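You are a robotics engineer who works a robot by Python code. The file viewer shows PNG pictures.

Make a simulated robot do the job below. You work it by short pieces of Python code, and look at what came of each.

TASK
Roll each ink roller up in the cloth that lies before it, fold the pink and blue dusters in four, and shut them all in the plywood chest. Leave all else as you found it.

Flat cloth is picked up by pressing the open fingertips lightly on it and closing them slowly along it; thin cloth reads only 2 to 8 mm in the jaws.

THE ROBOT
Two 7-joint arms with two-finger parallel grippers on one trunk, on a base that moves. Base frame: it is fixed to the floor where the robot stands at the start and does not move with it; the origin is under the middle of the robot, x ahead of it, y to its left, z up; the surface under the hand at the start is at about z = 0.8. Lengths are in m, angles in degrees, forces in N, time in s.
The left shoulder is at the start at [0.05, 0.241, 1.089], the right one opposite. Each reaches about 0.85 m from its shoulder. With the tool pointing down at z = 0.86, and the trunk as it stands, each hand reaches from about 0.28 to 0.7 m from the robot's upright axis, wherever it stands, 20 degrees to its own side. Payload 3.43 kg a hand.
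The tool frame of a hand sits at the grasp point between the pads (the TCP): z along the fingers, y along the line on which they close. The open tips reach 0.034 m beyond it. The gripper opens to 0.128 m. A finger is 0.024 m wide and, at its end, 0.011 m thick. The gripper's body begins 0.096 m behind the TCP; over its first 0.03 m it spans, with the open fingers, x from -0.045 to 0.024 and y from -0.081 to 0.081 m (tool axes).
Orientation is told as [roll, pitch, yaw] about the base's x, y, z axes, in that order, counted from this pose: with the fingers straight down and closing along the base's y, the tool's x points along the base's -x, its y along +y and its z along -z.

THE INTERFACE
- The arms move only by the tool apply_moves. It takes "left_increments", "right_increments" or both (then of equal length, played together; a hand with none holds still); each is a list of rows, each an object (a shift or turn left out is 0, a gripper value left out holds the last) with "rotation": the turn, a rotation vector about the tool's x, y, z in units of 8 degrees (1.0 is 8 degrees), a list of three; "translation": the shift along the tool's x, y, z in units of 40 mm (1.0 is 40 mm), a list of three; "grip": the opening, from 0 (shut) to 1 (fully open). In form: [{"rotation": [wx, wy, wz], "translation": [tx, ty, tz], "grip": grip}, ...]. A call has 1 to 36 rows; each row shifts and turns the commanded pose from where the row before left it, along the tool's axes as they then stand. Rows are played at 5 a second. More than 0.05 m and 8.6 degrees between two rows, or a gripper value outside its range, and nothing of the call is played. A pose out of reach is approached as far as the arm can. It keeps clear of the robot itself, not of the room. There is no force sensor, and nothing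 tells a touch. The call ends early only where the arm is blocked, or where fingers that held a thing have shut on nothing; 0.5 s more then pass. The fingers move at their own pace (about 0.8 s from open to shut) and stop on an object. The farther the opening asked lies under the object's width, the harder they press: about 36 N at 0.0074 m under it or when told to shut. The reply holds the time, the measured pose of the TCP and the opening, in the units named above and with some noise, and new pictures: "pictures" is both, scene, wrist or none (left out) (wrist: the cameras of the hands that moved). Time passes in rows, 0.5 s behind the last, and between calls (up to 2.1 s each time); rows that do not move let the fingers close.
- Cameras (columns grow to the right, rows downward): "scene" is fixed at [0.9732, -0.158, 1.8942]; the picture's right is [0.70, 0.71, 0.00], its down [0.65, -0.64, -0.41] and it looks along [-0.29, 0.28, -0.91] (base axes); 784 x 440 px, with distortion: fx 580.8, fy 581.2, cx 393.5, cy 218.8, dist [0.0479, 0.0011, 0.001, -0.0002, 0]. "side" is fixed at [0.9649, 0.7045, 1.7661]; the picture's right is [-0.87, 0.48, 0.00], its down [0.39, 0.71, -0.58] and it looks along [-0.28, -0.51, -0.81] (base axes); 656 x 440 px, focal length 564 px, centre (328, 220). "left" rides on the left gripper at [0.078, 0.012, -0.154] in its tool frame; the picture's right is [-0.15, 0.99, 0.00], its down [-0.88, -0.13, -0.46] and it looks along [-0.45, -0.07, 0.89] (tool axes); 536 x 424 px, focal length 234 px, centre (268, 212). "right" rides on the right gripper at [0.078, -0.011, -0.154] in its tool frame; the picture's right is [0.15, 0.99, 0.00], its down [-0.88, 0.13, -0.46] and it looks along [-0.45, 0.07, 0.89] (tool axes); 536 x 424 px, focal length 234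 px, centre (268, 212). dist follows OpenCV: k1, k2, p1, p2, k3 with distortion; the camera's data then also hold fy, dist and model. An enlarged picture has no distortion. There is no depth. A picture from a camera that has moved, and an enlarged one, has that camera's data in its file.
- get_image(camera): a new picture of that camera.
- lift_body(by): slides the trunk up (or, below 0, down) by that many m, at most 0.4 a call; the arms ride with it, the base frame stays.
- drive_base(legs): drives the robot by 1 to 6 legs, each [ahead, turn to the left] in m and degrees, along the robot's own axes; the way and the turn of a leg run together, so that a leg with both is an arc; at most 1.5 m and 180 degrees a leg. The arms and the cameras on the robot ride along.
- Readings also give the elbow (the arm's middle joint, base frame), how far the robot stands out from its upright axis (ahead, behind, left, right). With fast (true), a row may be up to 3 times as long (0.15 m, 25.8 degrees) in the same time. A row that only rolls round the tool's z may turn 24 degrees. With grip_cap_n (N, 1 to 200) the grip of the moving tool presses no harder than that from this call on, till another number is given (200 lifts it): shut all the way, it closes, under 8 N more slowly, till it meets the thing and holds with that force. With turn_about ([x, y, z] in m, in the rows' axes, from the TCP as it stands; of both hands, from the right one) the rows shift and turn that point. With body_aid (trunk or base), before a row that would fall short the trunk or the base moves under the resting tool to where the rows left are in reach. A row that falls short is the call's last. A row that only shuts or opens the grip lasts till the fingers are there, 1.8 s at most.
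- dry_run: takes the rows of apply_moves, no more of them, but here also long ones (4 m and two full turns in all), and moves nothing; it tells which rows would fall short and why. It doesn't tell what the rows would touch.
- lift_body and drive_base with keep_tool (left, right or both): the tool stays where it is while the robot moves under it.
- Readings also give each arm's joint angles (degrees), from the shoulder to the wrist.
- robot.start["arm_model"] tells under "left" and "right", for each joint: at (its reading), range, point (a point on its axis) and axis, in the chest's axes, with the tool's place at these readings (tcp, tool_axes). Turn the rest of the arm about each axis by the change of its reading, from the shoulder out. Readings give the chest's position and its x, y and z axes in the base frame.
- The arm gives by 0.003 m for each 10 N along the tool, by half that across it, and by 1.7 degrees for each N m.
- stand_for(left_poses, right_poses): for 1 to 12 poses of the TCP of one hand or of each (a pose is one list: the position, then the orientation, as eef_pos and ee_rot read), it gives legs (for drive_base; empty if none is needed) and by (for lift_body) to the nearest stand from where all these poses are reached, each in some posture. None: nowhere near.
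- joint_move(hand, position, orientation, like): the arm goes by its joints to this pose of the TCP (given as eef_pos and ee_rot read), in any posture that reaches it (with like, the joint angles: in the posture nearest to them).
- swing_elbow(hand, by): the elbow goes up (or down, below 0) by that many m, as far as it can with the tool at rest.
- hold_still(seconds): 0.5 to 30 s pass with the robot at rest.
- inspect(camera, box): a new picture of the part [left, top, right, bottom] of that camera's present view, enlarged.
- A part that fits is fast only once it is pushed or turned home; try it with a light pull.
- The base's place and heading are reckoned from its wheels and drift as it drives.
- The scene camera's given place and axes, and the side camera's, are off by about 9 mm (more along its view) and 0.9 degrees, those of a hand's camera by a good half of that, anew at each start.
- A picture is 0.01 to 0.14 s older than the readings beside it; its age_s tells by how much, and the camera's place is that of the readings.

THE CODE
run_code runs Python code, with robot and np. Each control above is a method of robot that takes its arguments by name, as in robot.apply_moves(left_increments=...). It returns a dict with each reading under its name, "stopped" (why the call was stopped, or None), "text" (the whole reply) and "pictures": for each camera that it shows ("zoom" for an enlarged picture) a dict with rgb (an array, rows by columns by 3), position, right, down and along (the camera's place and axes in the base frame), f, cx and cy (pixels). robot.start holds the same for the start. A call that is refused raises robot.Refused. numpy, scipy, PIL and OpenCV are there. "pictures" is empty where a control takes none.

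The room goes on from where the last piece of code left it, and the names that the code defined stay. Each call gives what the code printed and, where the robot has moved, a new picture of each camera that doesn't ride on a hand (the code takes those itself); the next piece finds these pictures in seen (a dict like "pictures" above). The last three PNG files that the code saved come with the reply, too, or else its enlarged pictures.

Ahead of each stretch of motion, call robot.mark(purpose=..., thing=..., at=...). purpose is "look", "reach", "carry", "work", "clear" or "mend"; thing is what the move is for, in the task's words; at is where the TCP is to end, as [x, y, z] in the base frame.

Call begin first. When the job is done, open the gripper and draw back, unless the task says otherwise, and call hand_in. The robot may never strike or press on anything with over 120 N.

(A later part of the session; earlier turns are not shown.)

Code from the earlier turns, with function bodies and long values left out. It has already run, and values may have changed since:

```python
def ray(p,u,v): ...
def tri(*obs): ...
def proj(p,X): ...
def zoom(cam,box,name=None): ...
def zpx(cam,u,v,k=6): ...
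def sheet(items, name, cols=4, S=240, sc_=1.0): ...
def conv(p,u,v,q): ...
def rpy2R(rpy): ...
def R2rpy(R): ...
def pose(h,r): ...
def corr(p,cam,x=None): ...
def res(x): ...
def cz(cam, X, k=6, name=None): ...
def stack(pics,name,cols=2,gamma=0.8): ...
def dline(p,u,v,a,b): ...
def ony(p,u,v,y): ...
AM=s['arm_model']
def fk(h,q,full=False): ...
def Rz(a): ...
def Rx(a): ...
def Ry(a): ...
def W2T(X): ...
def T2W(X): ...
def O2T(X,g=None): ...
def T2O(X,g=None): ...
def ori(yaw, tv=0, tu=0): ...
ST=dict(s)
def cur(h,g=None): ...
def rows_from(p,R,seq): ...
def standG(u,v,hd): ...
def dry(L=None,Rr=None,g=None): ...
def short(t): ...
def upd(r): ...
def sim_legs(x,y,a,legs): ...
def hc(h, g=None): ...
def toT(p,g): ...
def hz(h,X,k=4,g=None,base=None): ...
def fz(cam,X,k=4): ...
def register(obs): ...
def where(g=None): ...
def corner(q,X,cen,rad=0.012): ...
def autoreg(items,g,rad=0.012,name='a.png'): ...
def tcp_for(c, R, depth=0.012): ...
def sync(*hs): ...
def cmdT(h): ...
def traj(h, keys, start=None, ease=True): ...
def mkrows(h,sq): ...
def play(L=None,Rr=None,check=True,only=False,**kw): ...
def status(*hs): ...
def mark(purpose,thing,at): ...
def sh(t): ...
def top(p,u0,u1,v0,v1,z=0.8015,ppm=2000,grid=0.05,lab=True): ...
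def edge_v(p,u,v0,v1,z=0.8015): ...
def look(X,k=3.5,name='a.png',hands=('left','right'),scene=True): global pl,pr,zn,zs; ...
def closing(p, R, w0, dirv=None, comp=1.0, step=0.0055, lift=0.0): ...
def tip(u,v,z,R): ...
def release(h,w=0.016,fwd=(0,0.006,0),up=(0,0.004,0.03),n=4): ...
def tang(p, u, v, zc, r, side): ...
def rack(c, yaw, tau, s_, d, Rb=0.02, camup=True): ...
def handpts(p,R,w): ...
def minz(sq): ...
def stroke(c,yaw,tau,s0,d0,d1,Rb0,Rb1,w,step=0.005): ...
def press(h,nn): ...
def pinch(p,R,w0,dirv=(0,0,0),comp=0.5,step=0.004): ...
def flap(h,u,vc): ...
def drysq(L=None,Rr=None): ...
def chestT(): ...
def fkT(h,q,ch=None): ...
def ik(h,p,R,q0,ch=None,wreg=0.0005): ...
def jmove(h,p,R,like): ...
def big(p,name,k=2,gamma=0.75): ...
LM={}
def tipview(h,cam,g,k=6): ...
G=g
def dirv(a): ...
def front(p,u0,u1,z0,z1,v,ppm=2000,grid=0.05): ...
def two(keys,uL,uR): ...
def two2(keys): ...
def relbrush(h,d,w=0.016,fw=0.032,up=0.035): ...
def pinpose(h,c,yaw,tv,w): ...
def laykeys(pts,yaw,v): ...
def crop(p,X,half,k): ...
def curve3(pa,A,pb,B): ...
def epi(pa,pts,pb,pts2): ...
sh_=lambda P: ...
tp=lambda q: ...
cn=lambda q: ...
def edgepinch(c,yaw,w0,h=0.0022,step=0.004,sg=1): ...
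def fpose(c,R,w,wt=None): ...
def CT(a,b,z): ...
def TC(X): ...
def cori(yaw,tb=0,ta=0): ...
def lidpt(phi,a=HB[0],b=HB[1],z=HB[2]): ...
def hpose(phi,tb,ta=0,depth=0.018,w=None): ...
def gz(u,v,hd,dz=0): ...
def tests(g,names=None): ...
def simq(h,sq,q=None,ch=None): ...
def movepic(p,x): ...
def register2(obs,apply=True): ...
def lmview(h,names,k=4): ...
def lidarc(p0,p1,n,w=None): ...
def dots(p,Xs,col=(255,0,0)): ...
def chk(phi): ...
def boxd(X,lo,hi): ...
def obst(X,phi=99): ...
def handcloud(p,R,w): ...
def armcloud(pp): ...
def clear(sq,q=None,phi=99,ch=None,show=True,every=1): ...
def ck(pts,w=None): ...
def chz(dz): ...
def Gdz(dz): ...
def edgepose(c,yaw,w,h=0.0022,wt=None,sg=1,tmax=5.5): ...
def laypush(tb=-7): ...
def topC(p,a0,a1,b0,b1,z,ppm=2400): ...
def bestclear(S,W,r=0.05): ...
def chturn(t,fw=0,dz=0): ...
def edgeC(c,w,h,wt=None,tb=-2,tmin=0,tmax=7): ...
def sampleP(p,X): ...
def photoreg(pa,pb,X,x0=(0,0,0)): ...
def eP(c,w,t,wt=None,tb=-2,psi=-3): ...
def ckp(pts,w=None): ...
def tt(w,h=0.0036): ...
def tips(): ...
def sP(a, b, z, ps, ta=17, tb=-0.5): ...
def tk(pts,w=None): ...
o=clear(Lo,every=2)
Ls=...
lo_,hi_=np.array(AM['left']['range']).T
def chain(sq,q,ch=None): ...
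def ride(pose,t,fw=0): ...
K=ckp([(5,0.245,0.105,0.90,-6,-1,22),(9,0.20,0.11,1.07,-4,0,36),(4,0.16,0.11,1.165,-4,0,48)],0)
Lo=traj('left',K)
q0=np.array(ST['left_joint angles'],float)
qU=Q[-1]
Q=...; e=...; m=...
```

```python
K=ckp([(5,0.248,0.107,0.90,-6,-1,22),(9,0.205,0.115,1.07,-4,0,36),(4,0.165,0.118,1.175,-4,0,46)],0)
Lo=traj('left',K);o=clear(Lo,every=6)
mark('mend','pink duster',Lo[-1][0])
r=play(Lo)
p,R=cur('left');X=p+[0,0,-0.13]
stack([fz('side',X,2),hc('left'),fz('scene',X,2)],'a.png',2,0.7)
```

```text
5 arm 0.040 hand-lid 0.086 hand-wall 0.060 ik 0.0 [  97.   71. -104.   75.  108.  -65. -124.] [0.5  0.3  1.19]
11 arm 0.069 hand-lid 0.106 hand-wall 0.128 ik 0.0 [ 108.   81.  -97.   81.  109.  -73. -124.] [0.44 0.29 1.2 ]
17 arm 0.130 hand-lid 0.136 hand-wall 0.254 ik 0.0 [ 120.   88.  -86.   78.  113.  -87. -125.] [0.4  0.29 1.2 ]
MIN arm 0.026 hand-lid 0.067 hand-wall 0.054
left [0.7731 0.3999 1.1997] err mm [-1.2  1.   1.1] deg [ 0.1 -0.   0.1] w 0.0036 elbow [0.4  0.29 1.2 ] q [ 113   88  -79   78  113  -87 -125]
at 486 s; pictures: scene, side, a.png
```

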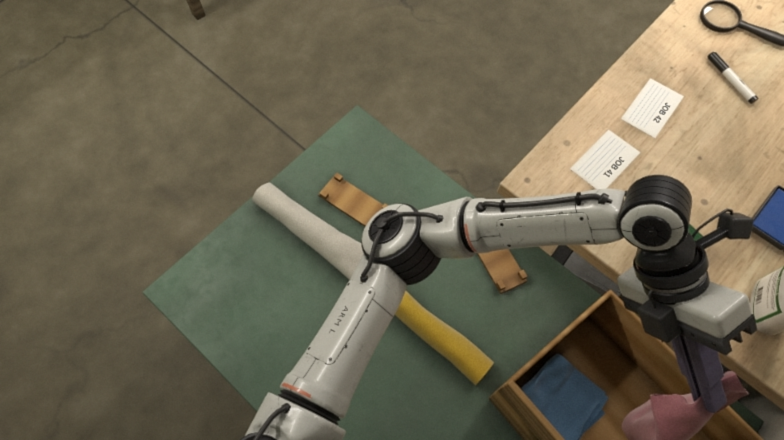

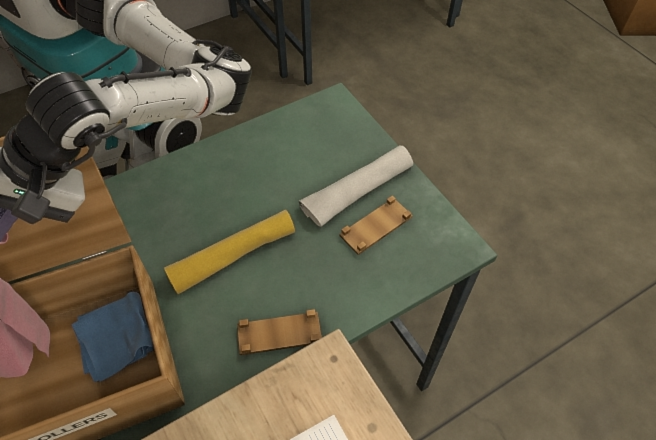

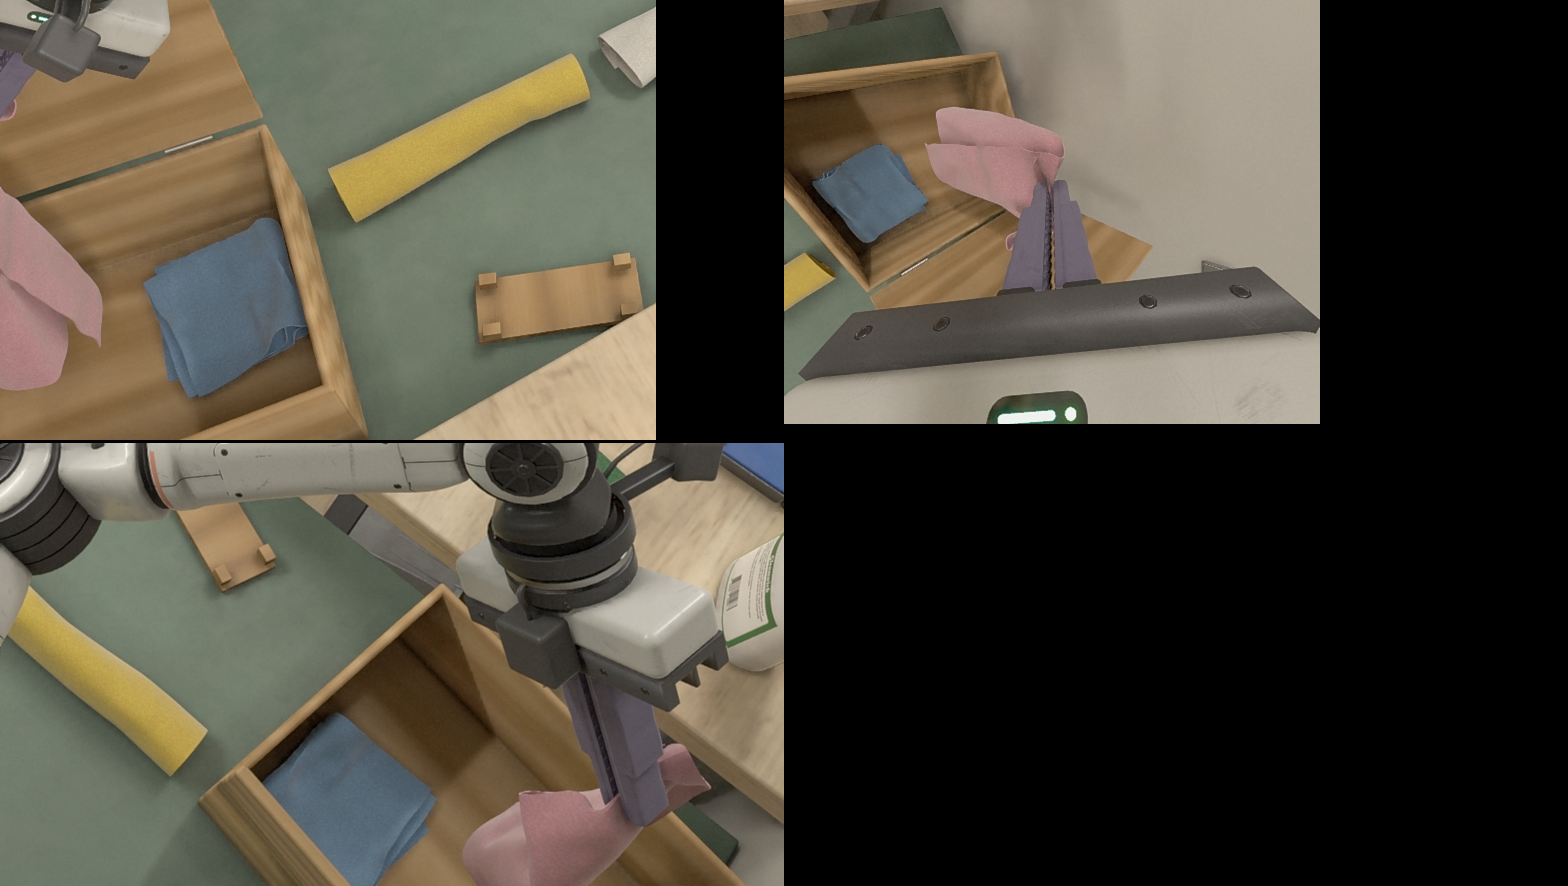

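```python
ps0=cmdT('left')+(0.004,);qn=np.array(ST['left_joint angles'],float)
for s in(0.15,0.3,0.5,0.75,1):
    st=ride(ps0,28*s,-0.16*s);o=clear([st],q=qn,ch=chturn(28*s,-0.16*s),show=False)[0];print(s,st[0].round(3),'arm %.3f hand %.3f'%o[:2])
mark('mend','pink duster',st[0])
r=upd(robot.drive_base(legs=[[-0.16,28]]))
sync('left','right');status();print(where())
p,R=cur('left');X=p+[0,0,-0.13]
pp_=hc('left')
stack([fz('side',X,2),dots(pp_,list(LM.values())),fz('scene',X,2)],'a.png',2,0.7)
print({k:np.round(v,3) for k,v in LM.items()})
```

```text
0.15 [0.704 0.407 1.199] arm 0.172 hand 0.129
0.3 [0.632 0.409 1.199] arm 0.216 hand 0.138
0.5 [0.538 0.405 1.199] arm 0.278 hand 0.141
0.75 [0.421 0.386 1.199] arm 0.361 hand 0.198
1 [0.307 0.353 1.199] arm 0.451 hand 0.286
left [0.2943 0.3512 1.1998] err mm [0. 0. 0.] deg [0. 0. 0.] w 0.0036 elbow [0.02 0.07 1.2 ] q [ 113   88  -79   78  113  -87 -125]
right [ 0.6693 -0.5751  0.4225] err mm [0. 0. 0.] deg [0. 0. 0.] w 0.0209 elbow [ 0.75 -0.6   0.95] q [  0  44 -97  63 -14 -19  72]
[ 0.3876 -0.3498 48.6103]
{'rA': array([0.114, 0.383, 0.818]), 'rB': array([0.108, 0.432, 0.82 ]), 'rC': array([0.23 , 0.449, 0.82 ]), 'rD': array([0.236, 0.4  , 0.82 ]), 'bA': array([0.389, 0.523, 0.821]), 'bC': array([0.522, 0.523, 0.821]), 'bD': array([0.504, 0.478, 0.82 ]), 'chestNR': array([0.945, 0.255, 0.8  ]), 'c1': array([0.638, 0.022, 0.802]), 'c2': array([0.846, 0.116, 0.808]), 'tabR': array([1.   , 0.006, 0.8  ]), 'NL': array([0.618, 0.3  , 0.94 ]), 'FL': array([0.654, 0.556, 0.941]), 'NLf': array([0.619, 0.3  , 0.8  ]), 'FLf': array([0.654, 0.555, 0.8  ]), 'NR': array([0.945, 0.254, 0.94 ]), 'FR': array([0.981, 0.51 , 0.94 ]), 'hR': array([0.861, 0.491, 0.941])}
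at 491 s; pictures: scene, side, a.png
```

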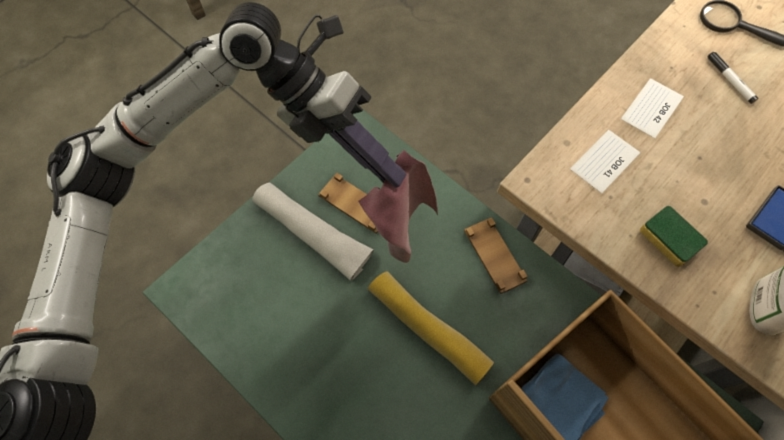

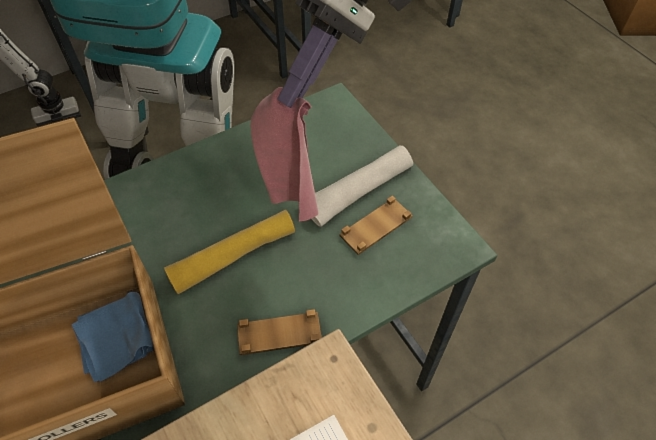

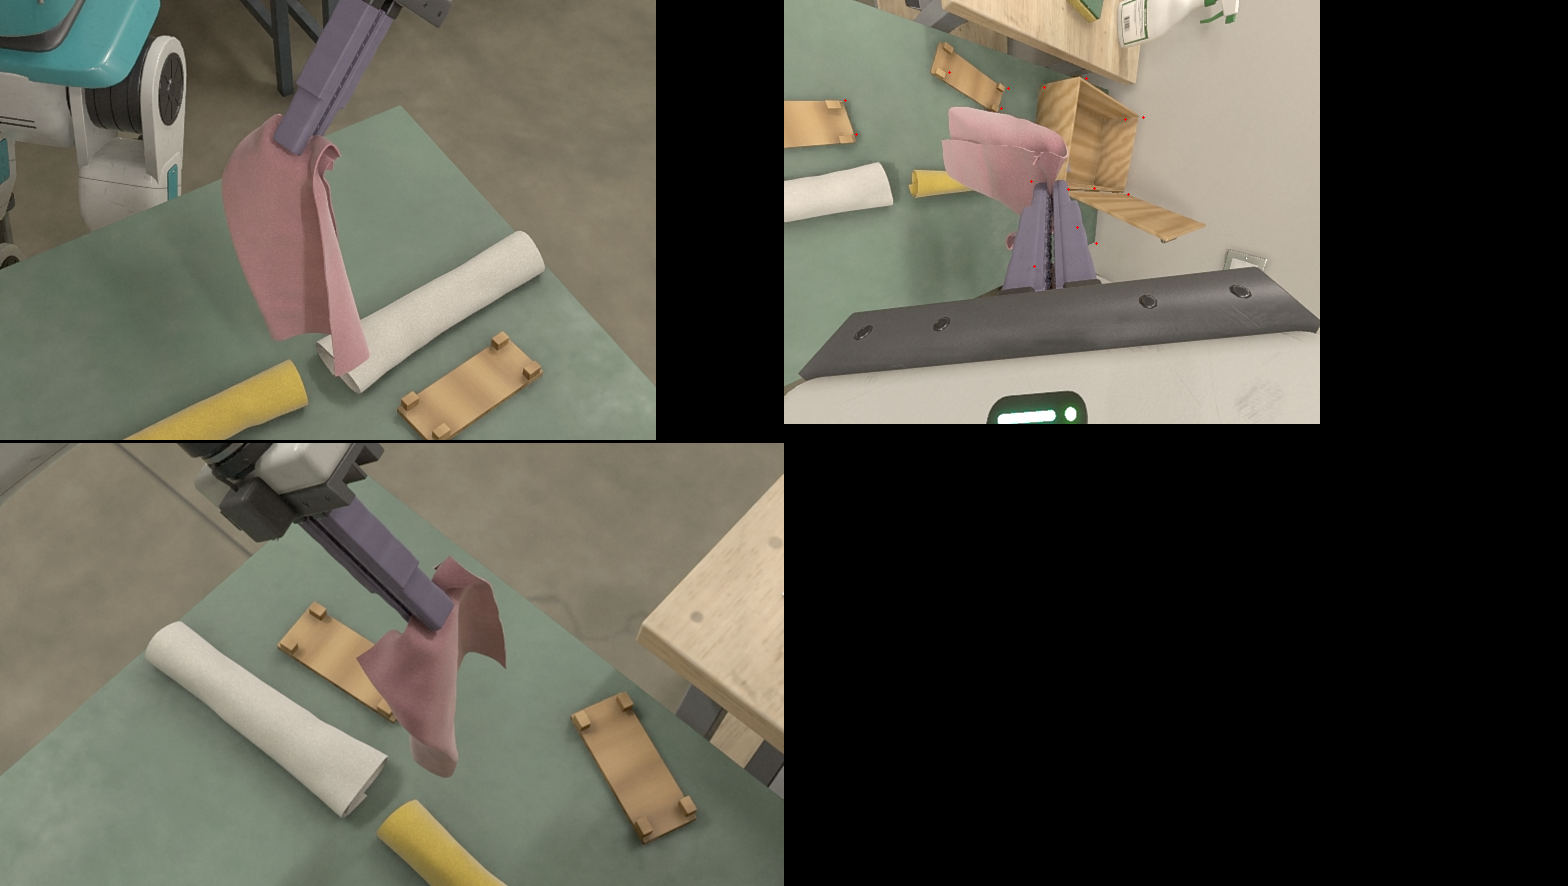

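```python
names=['rC','rD','bA','bC','bD','tabR']
pp=lmview('left',names,6)
```

```text
at 491 s; pictures: a.png
```

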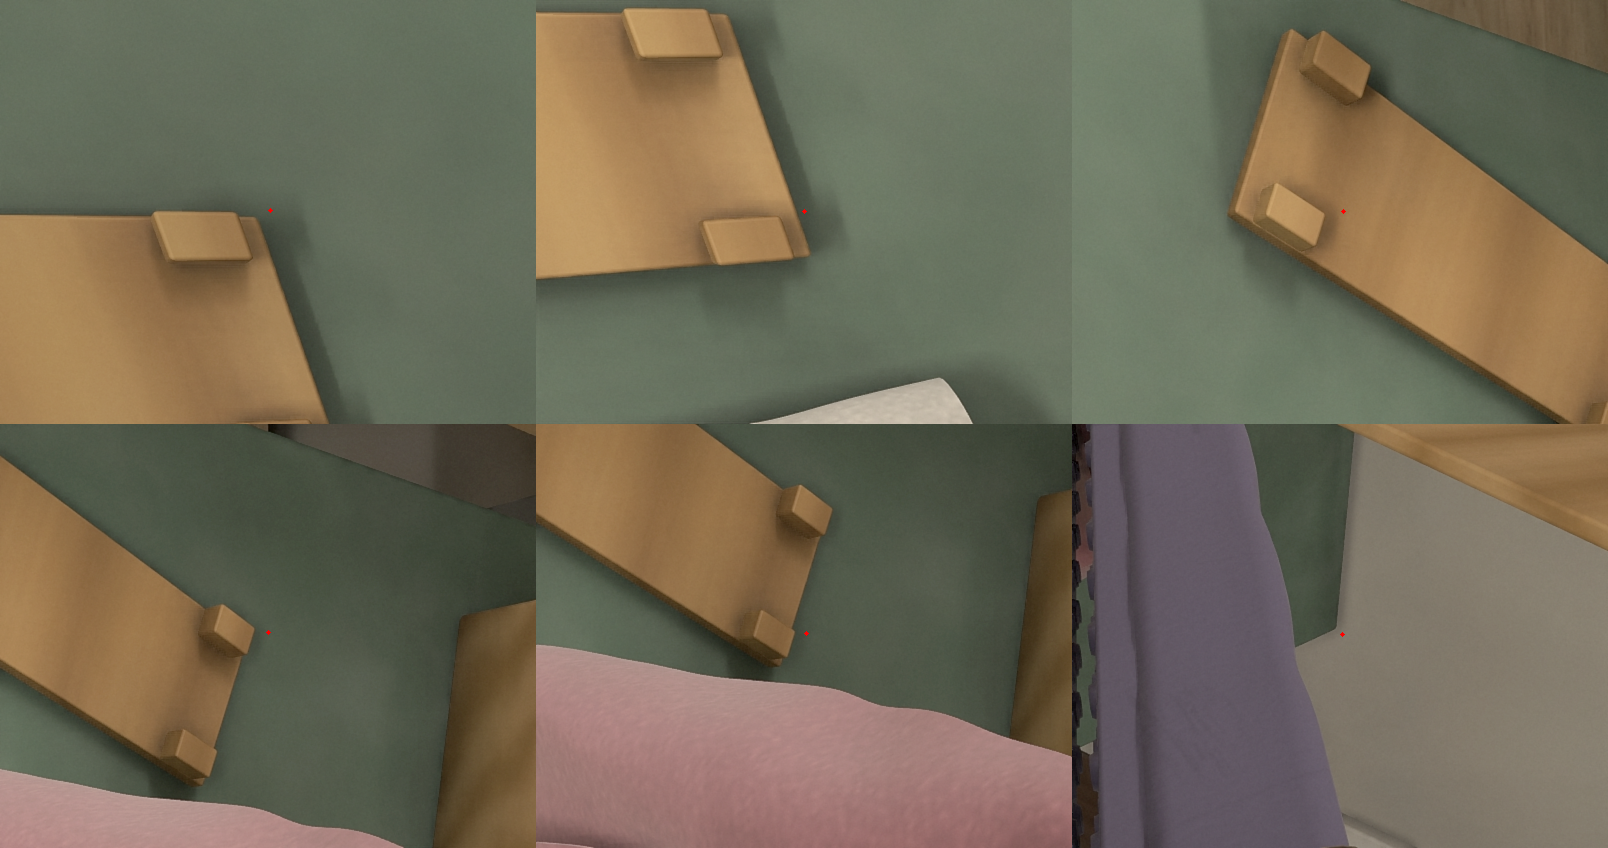

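```python
g=register2([(pp[0],202,236,LM['rC']),(pp[1],747-536,240,LM['rD']),(pp[2],1295-1072,207,LM['bA']),(pp[3],233,624-424,LM['bC']),(pp[4],773-536,630-424,LM['bD']),(pp[5],1336-1072,629-424,LM['tabR'])])
status('left')
q,im,C=tipview('left','side',G,6)
p,R=cur('left');X=p+[0.02,0,-0.14]
s1=fz('side',X,2.8);s2=fz('scene',X,3.2);s3=hz('left',X,2.5)
stack([s1,s2,s3,im],'a.png',2,0.7)
```

```text
resid mm [1.6 1.6 1.5 1.4 0.9 1.6] turn -0.98
base [ 0.3876 -0.3498 48.6103] -> [ 0.3882 -0.3461 47.626 ]
left [0.3069 0.3563 1.1998] err mm [0. 0. 0.] deg [0. 0. 0.] w 0.0036 elbow [0.03 0.08 1.2 ] q [ 113   88  -79   78  113  -87 -125]
at 491 s; pictures: a.png
```

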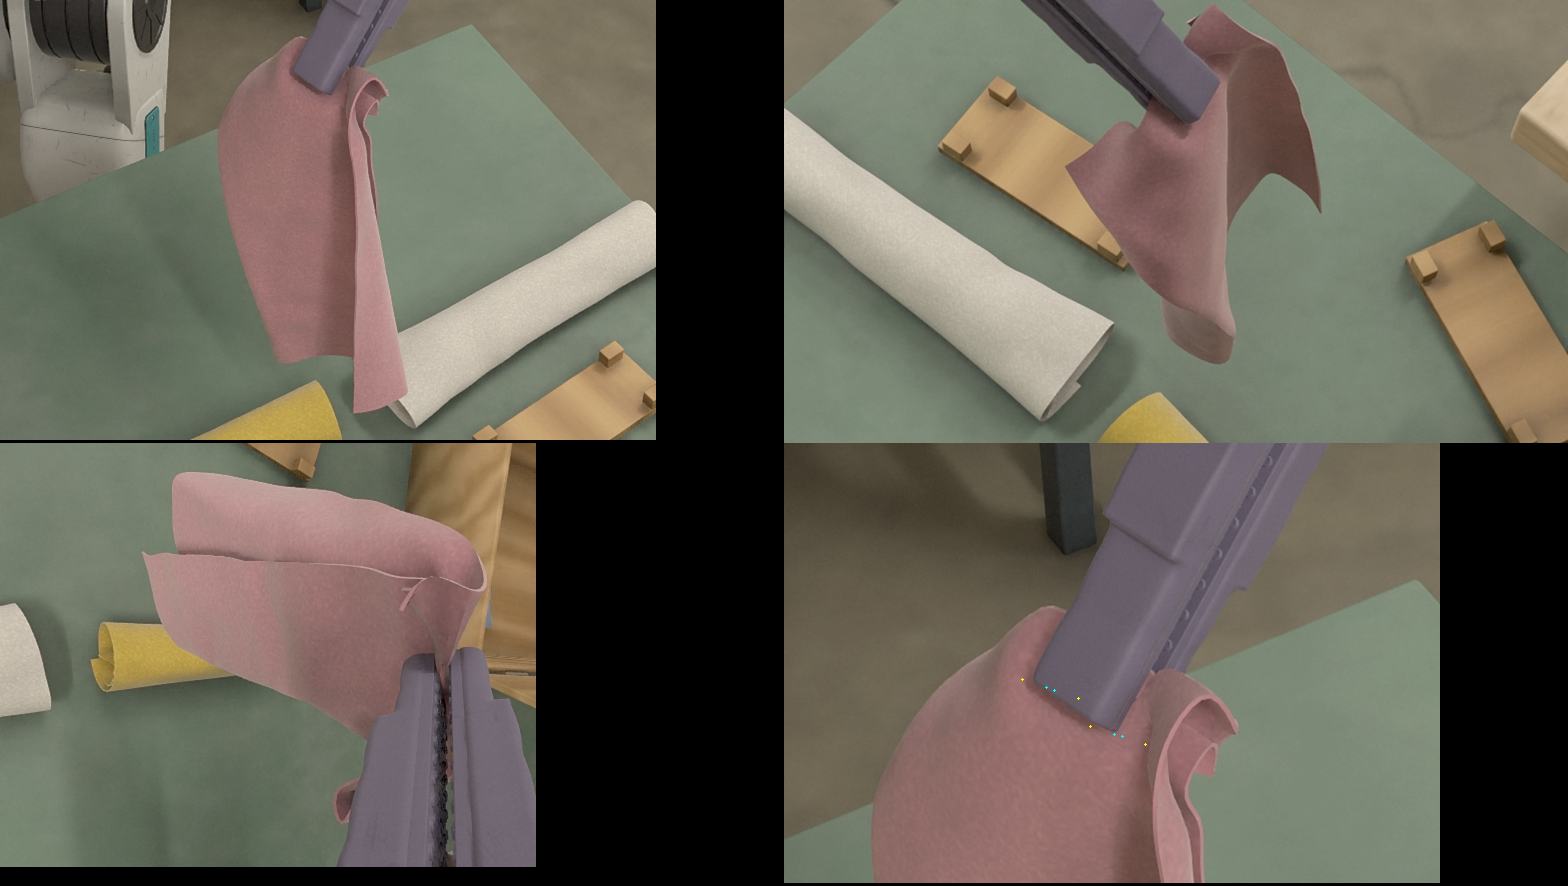

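```python
print('#4',tri((s1,355,412),(s2,537,212)),'fold1 end',tri((s1,280,362),(s2,431,360)))
def tkp(pts,w=None): return [(n,tip(u,v,z,Rz(ps)@ori(-90,tv,tu)),Rz(ps)@ori(-90,tv,tu),w) for n,u,v,z,ps,tv,tu in pts]
K=tkp([(6,0.20,0.22,1.12,12,0,30),(5,0.155,0.135,1.045,9,0,18),(6,0.255,0.13,0.935,8,0,8),(7,0.385,0.135,0.845,8,0,-4),(4,0.43,0.137,0.826,8,0,-8)],0)
Ls=traj('left',K);qn=np.array(ST['left_joint angles'],float)
Q,e,m,EL=chain(Ls,qn);print(e,m.round());print(Q[::4].round());print(EL[::4].round(2))
o=clear(Ls,every=30)
print(drysq(Ls))
```

```text
#4 (array([0.3583, 0.4387, 0.9857]), [0.0002567904919194099, 0.0002567904919193783]) fold1 end (array([0.3651, 0.3504, 0.9407]), [0.0016843383046885145, 0.0016843383046885744])
1.1154112899784828e-05 [55. 20. 36.  9. 52.  1. 45.]
[[ 113.   90.  -78.   81.  112.  -89. -125.]
 [ 115.  107.  -73.   98.  112. -106. -124.]
 [ 115.  121.  -72.  115.  112. -113. -125.]
 [ 113.  126.  -82.  126.  104. -108. -125.]
 [ 107.  113.  -99.  135.   93.  -92. -107.]
 [ 100.   88. -109.  130.   85.  -82.  -87.]
 [  95.   66. -111.  119.   85.  -80.  -77.]]
[[ 0.02  0.08  1.2 ]
 [-0.03  0.01  1.16]
 [-0.05 -0.06  1.13]
 [-0.06 -0.08  1.12]
 [-0.04 -0.02  1.15]
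 [ 0.04  0.09  1.18]
 [ 0.13  0.15  1.19]]
27 arm 0.139 hand-lid 0.134 hand-wall 0.156 ik 0.0 [  93.   57. -111.  112.   87.  -80.  -75.] [0.18 0.16 1.19]
MIN arm 0.139 hand-lid 0.134 hand-wall 0.156
every row is in reach
at 491 s; pictures: scene, side
```

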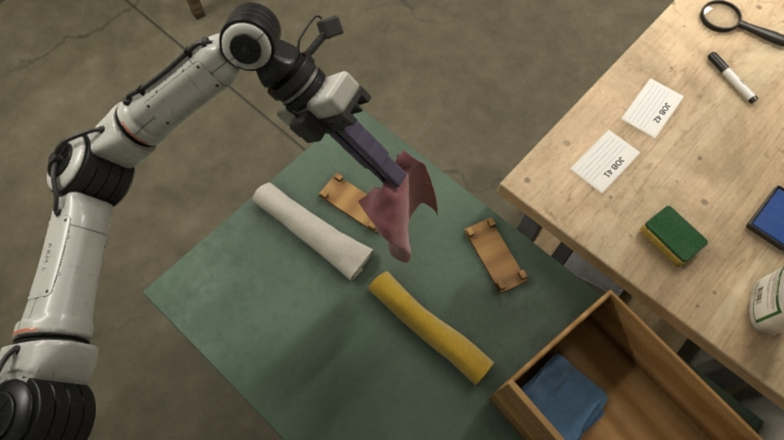

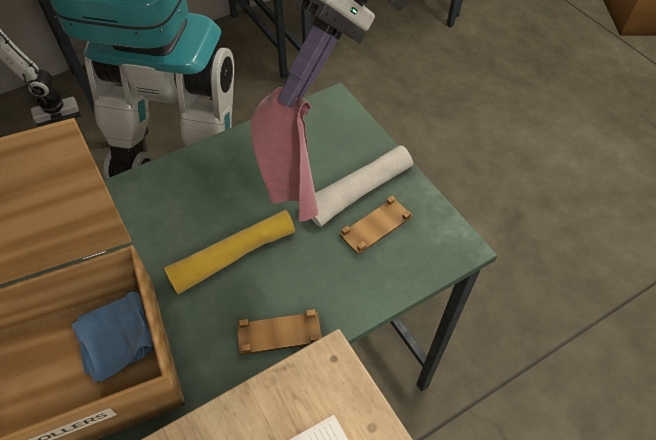

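```python
K1=tkp([(5,0.255,0.245,1.12,12,2,30),(5,0.185,0.14,1.048,9,2,16)],0)
K2=tkp([(6,0.28,0.13,0.935,8,1,7),(7,0.405,0.135,0.845,8,0,-4),(4,0.445,0.137,0.826,8,0,-8)],0)
L1=traj('left',K1);L2=traj('left',K2,start=L1[-1])
Q,e,m,EL=chain(L1+L2,qn);print(e,m.round())
mark('mend','pink duster',L2[-1][0])
if m.min()>4:
    r=play(L1)
    p,R=cur('left');X=p+[0.0,0,-0.16]
    s1=fz('side',X,3);s2=fz('scene',X,3.2);s3=hz('left',X,2)
    stack([s1,s2,s3],'a.png',2,0.7)
```

```text
9.996156413321276e-06 [56. 25. 41.  8. 52.  5. 48.]
left [0.1754 0.1368 1.0803] err mm [-0.5 -0.6 -0.4] deg [-0.1 -0.2  0.1] w 0.0036 elbow [-0.06 -0.09  1.18] q [  96  125  -67  125  112 -101 -124]
at 495 s; pictures: scene, side, a.png
```

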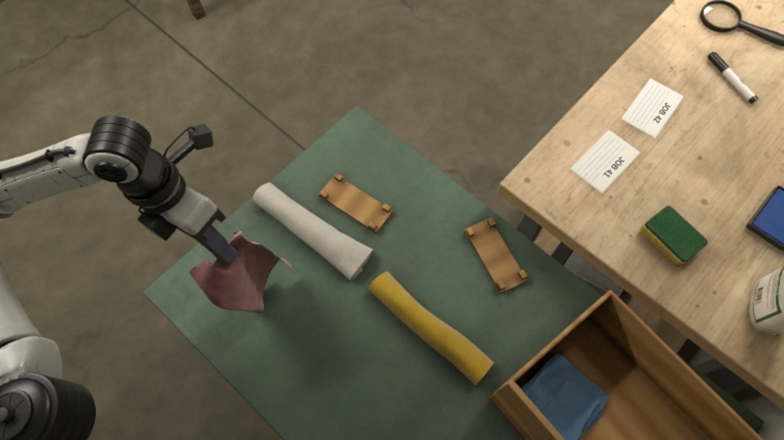

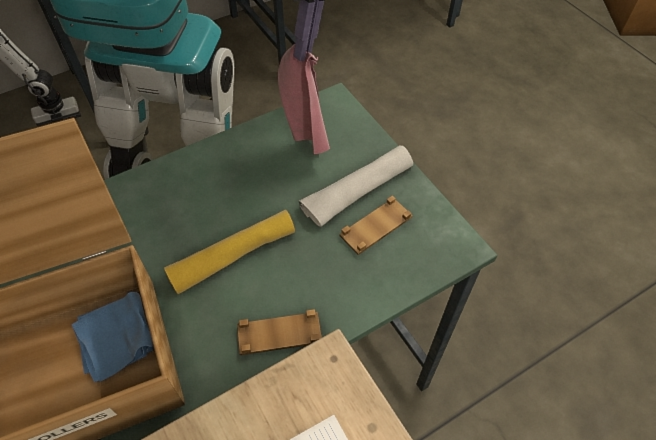

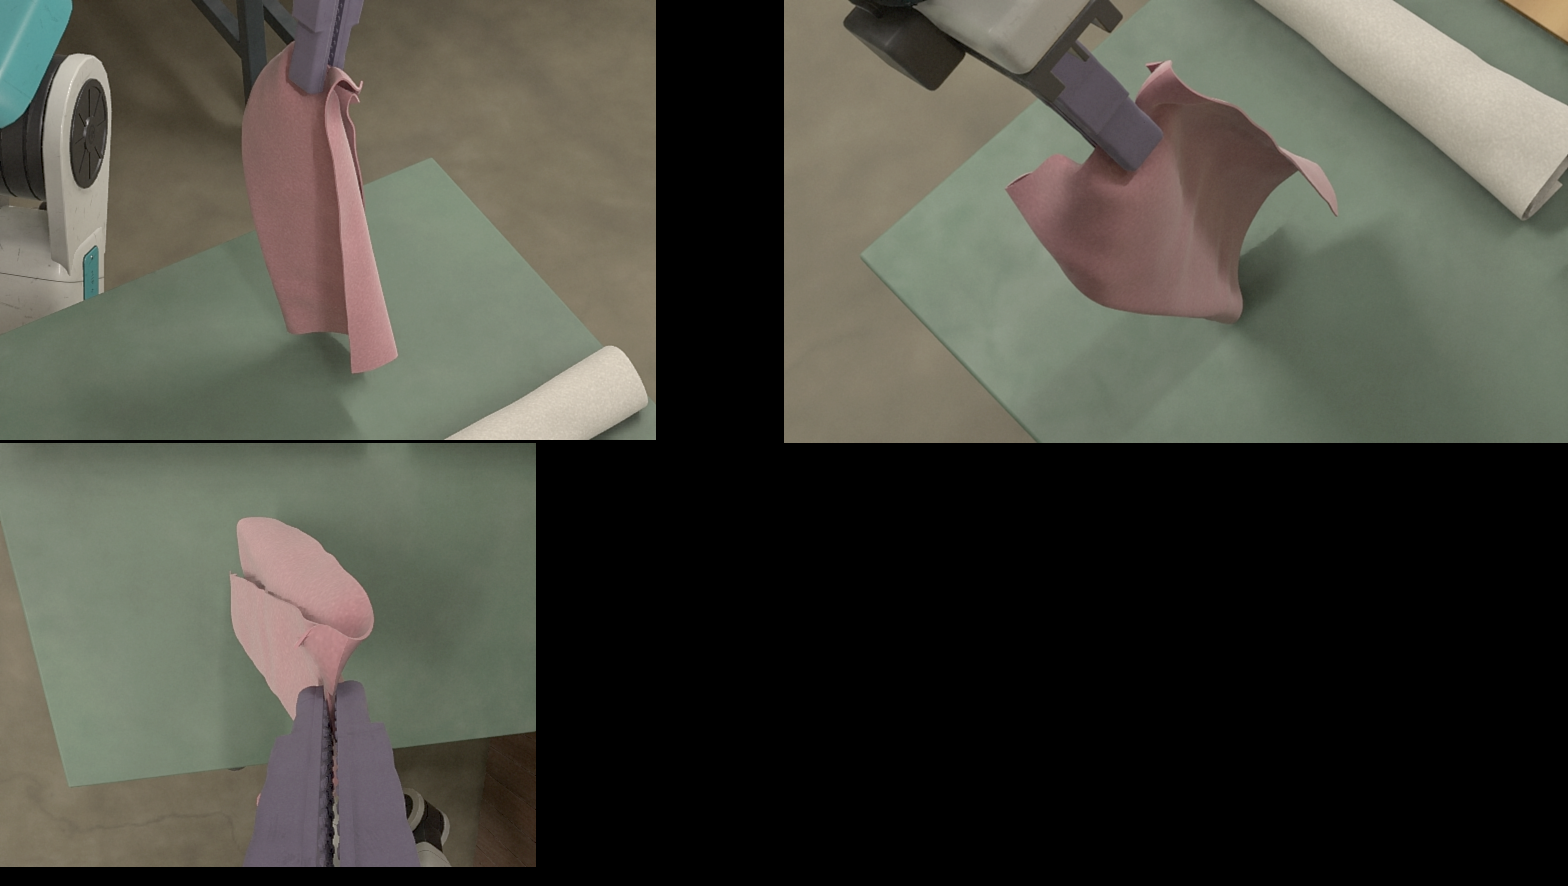

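```python
K2=tkp([(5,0.275,0.132,0.992,8,1,10),(5,0.36,0.13,0.925,8,0,3),(5,0.44,0.133,0.852,8,0,-6),(3,0.475,0.135,0.828,8,0,-10)],0)
L2=traj('left',K2);qn=np.array(ST['left_joint angles'],float)
Q,e,m,EL=chain(L2,qn);print(e,m.round());o=clear(L2,every=30)
mark('mend','pink duster',L2[-1][0])
r=play(L2)
X=np.array([0.37,0.14,0.805])
s1=fz('side',X,3);s2=fz('scene',X,2.6);s3=hc('left')
stack([top(s1,0.2,0.55,0.02,0.27,ppm=2200),top(s2,0.2,0.55,0.02,0.27,ppm=2200),top(s3,0.2,0.55,0.02,0.27,ppm=2200),s1],'a.png',2,0.7)
```

```text
8.550780783757641e-06 [75. 23. 59. 10. 53. 15. 51.]
17 arm 0.101 hand-lid 0.094 hand-wall 0.130 ik 0.0 [ 76.  49. -88. 103.  82. -93. -75.] [0.22 0.16 1.13]
MIN arm 0.101 hand-lid 0.094 hand-wall 0.130
left [0.4806 0.1365 0.8606] err mm [-0.2  0.7 -0.9] deg [-0.2  0.1  0.2] w 0.0034 elbow [0.22 0.16 1.13] q [ 75  49 -88 103  81 -94 -75]
at 499 s; pictures: scene, side, a.png
```

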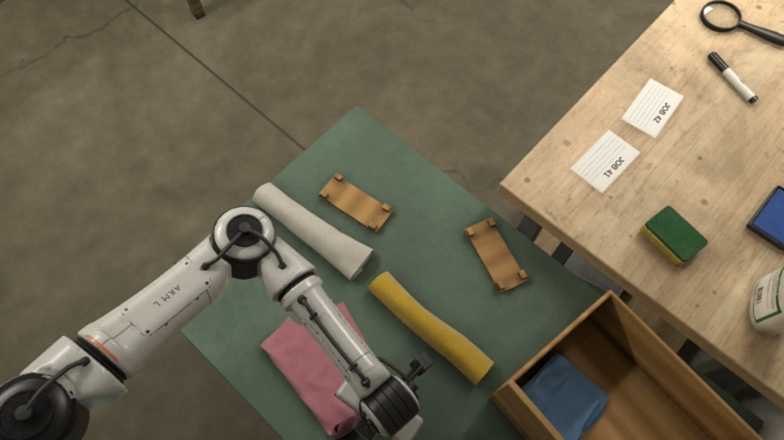

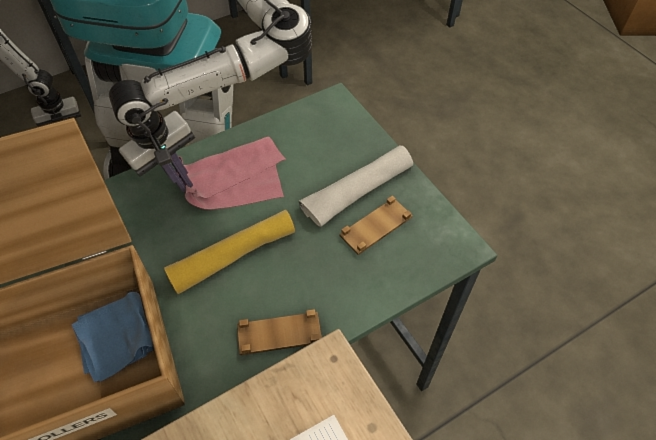

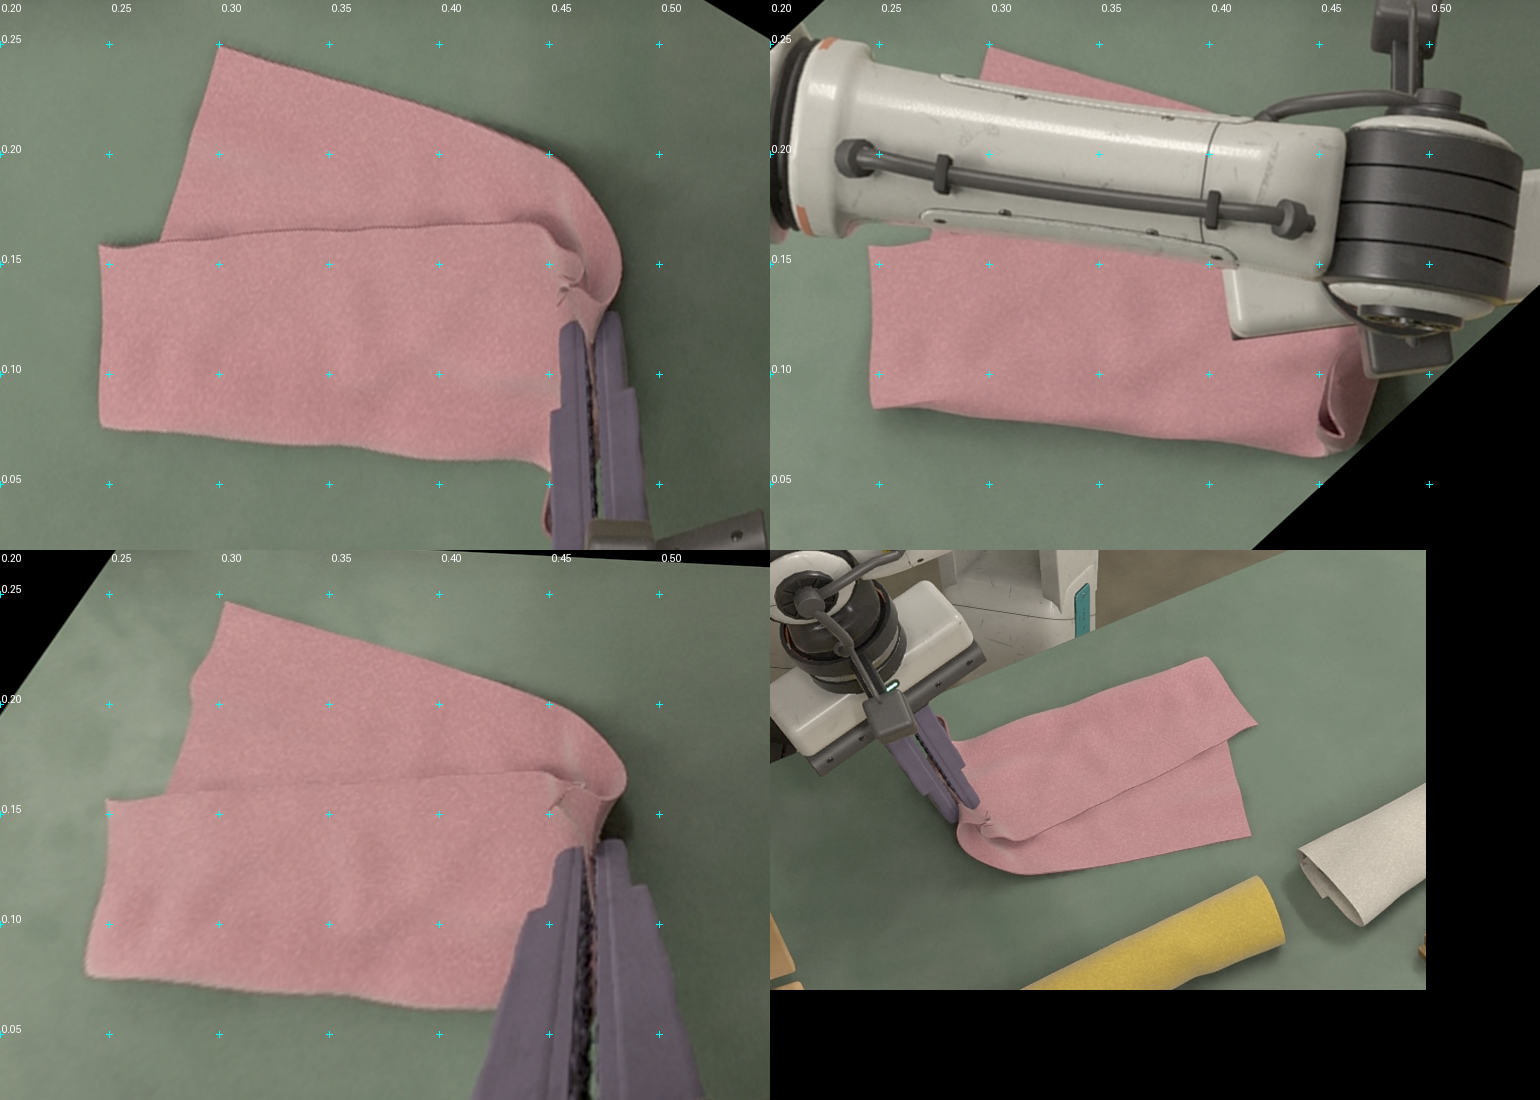

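```python
K=tkp([(2,0.481,0.136,0.823,8,0,-13)],0)+tkp([(3,0.488,0.137,0.825,8,0,-13)],0.075)+tkp([(3,0.485,0.137,0.868,7,0,-10)],0.09)+tkp([(6,0.36,0.138,0.885,3,0,0)],0.10)
L=traj('left',K);qn=np.array(ST['left_joint angles'],float)
Q,e,m,EL=chain(L,qn);print(e,m.round());o=clear(L,every=30)
mark('mend','pink duster',L[-1][0])
r=play(L)
X=np.array([0.38,0.14,0.805])
s1=fz('side',X,3);s3=hc('left')
stack([top(s1,0.2,0.56,0.02,0.27,ppm=2200),top(s3,0.2,0.56,0.02,0.27,ppm=2200),s1,s3],'a.png',2,0.7)
```

```text
1.140655313767962e-05 [91. 66. 59. 17. 79. 17. 83.]
13 arm 0.227 hand-lid 0.201 hand-wall 0.237 ik 0.0 [ 77.  81. -83. 127.  85. -87. -89.] [0.06 0.11 1.17]
MIN arm 0.084 hand-lid 0.071 hand-wall 0.109
left [0.3599 0.138  0.9189] err mm [-0.1 -0.  -0.1] deg [ 0.2  0.  -0.2] w 0.1001 elbow [0.06 0.11 1.17] q [ 75  82 -80 127  85 -87 -89]
at 502 s; pictures: scene, side, a.png
```

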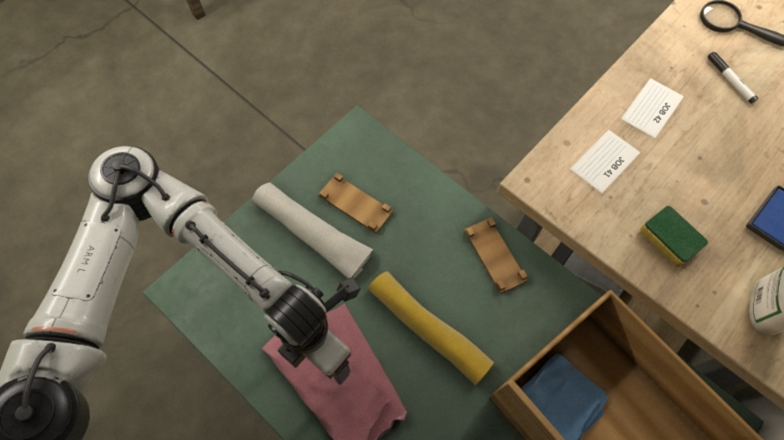

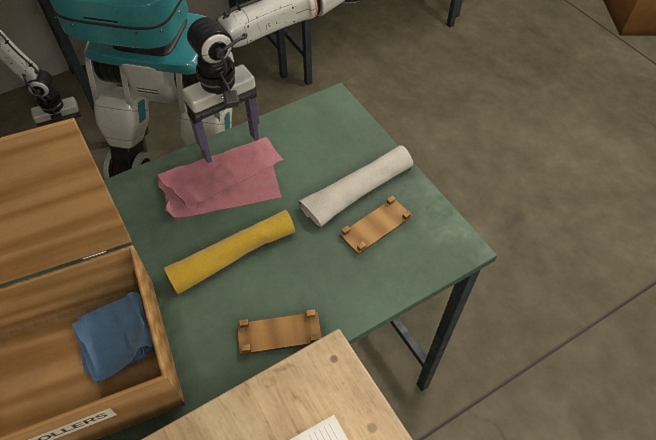

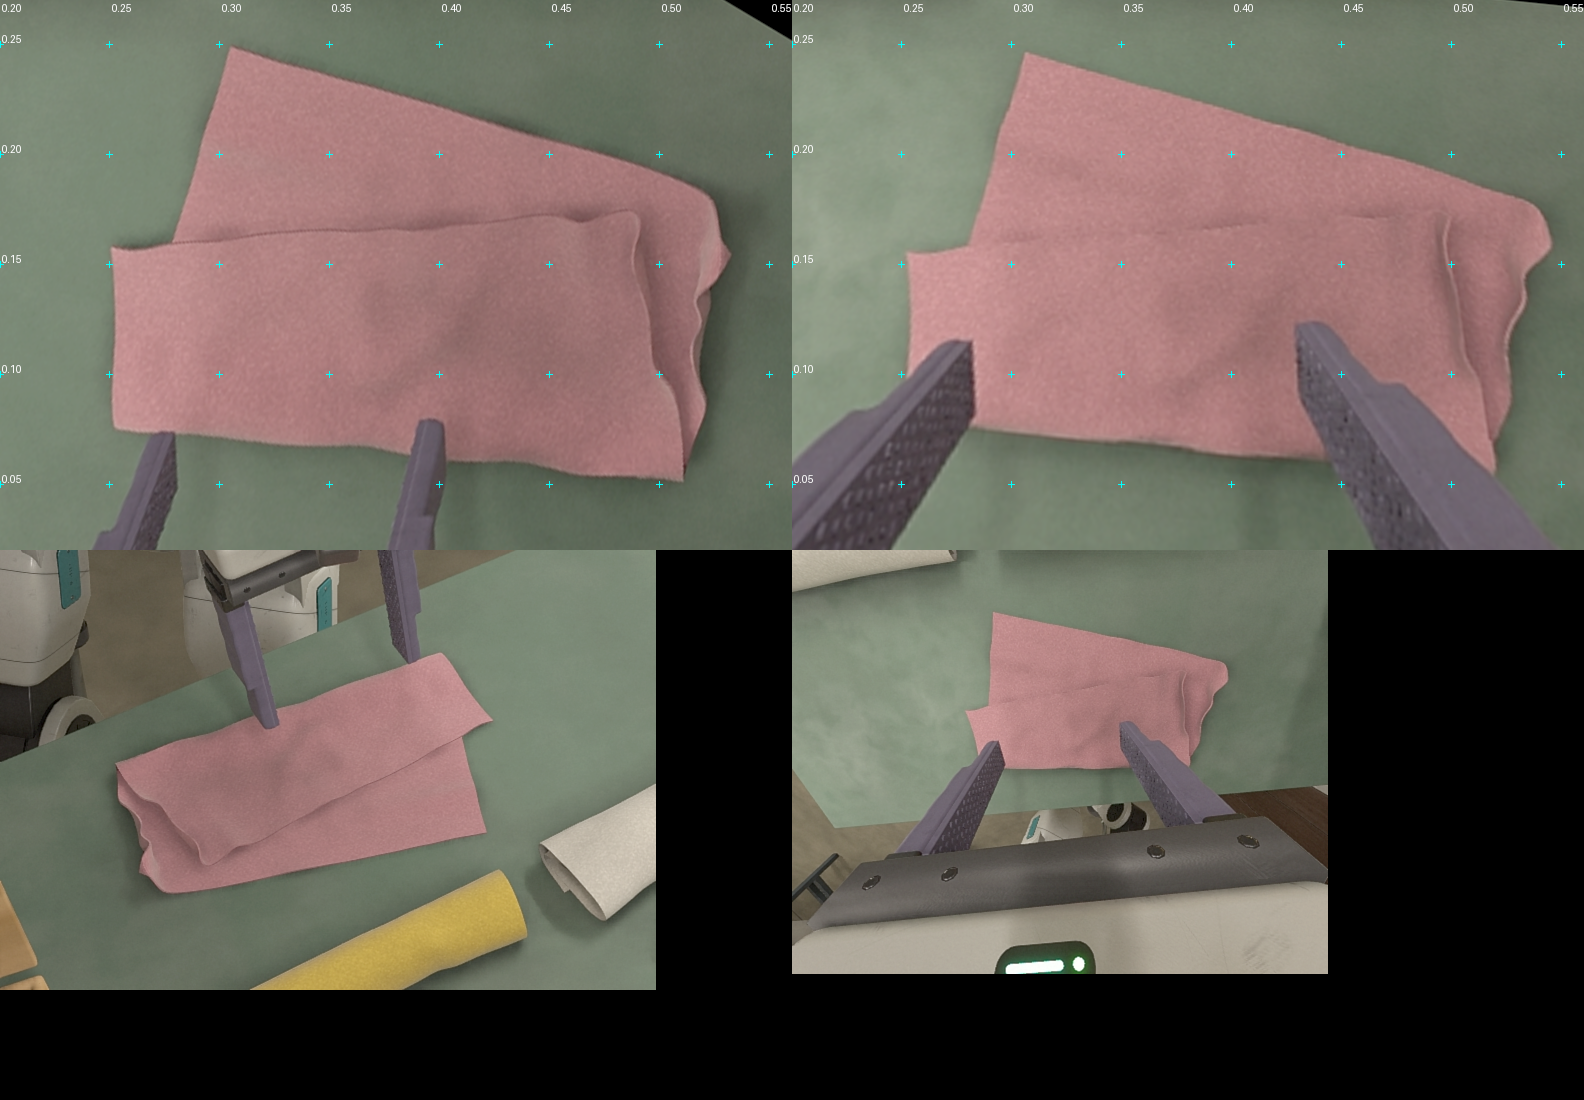

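```python
cR=np.array([0.55,0.044,0]);g0=np.array([0.36,0.137,0.7996])
def swp(th,dz=0):
    R=Rz(3+th)@ori(-90,0,0);X=cR+Rz(th)@(g0-cR)+[0,0,dz];return tip(*X,R),R,0.10
L=traj('left',[(4,*swp(0,0.012)),(3,*swp(0))])
L+=[swp(t) for t in(0,-0.6,-1.8,-3.4,-5,-6)]
Q,e,m,EL=chain(L,np.array(ST['left_joint angles'],float));print(e,m.round())
mark('mend','pink duster',swp(-19)[0])
r=play(L)
s1=fz('side',X,3);s3=hc('left')
stack([top(s1,0.2,0.56,0.02,0.27,ppm=2200),top(s3,0.2,0.56,0.02,0.27,ppm=2200)],'a.png',2,0.7)
```

```text
4.942041320375857e-06 [96. 66. 59. 17. 81. 30. 76.]
left [0.3706 0.1558 0.8361] err mm [-0.2 -0.6  2.5] deg [ 0.2 -0.   0.2] w 0.1001 elbow [0.08 0.12 1.15] q [ 69  76 -90 119  76 -76 -96]
at 505 s; pictures: scene, side, a.png
```

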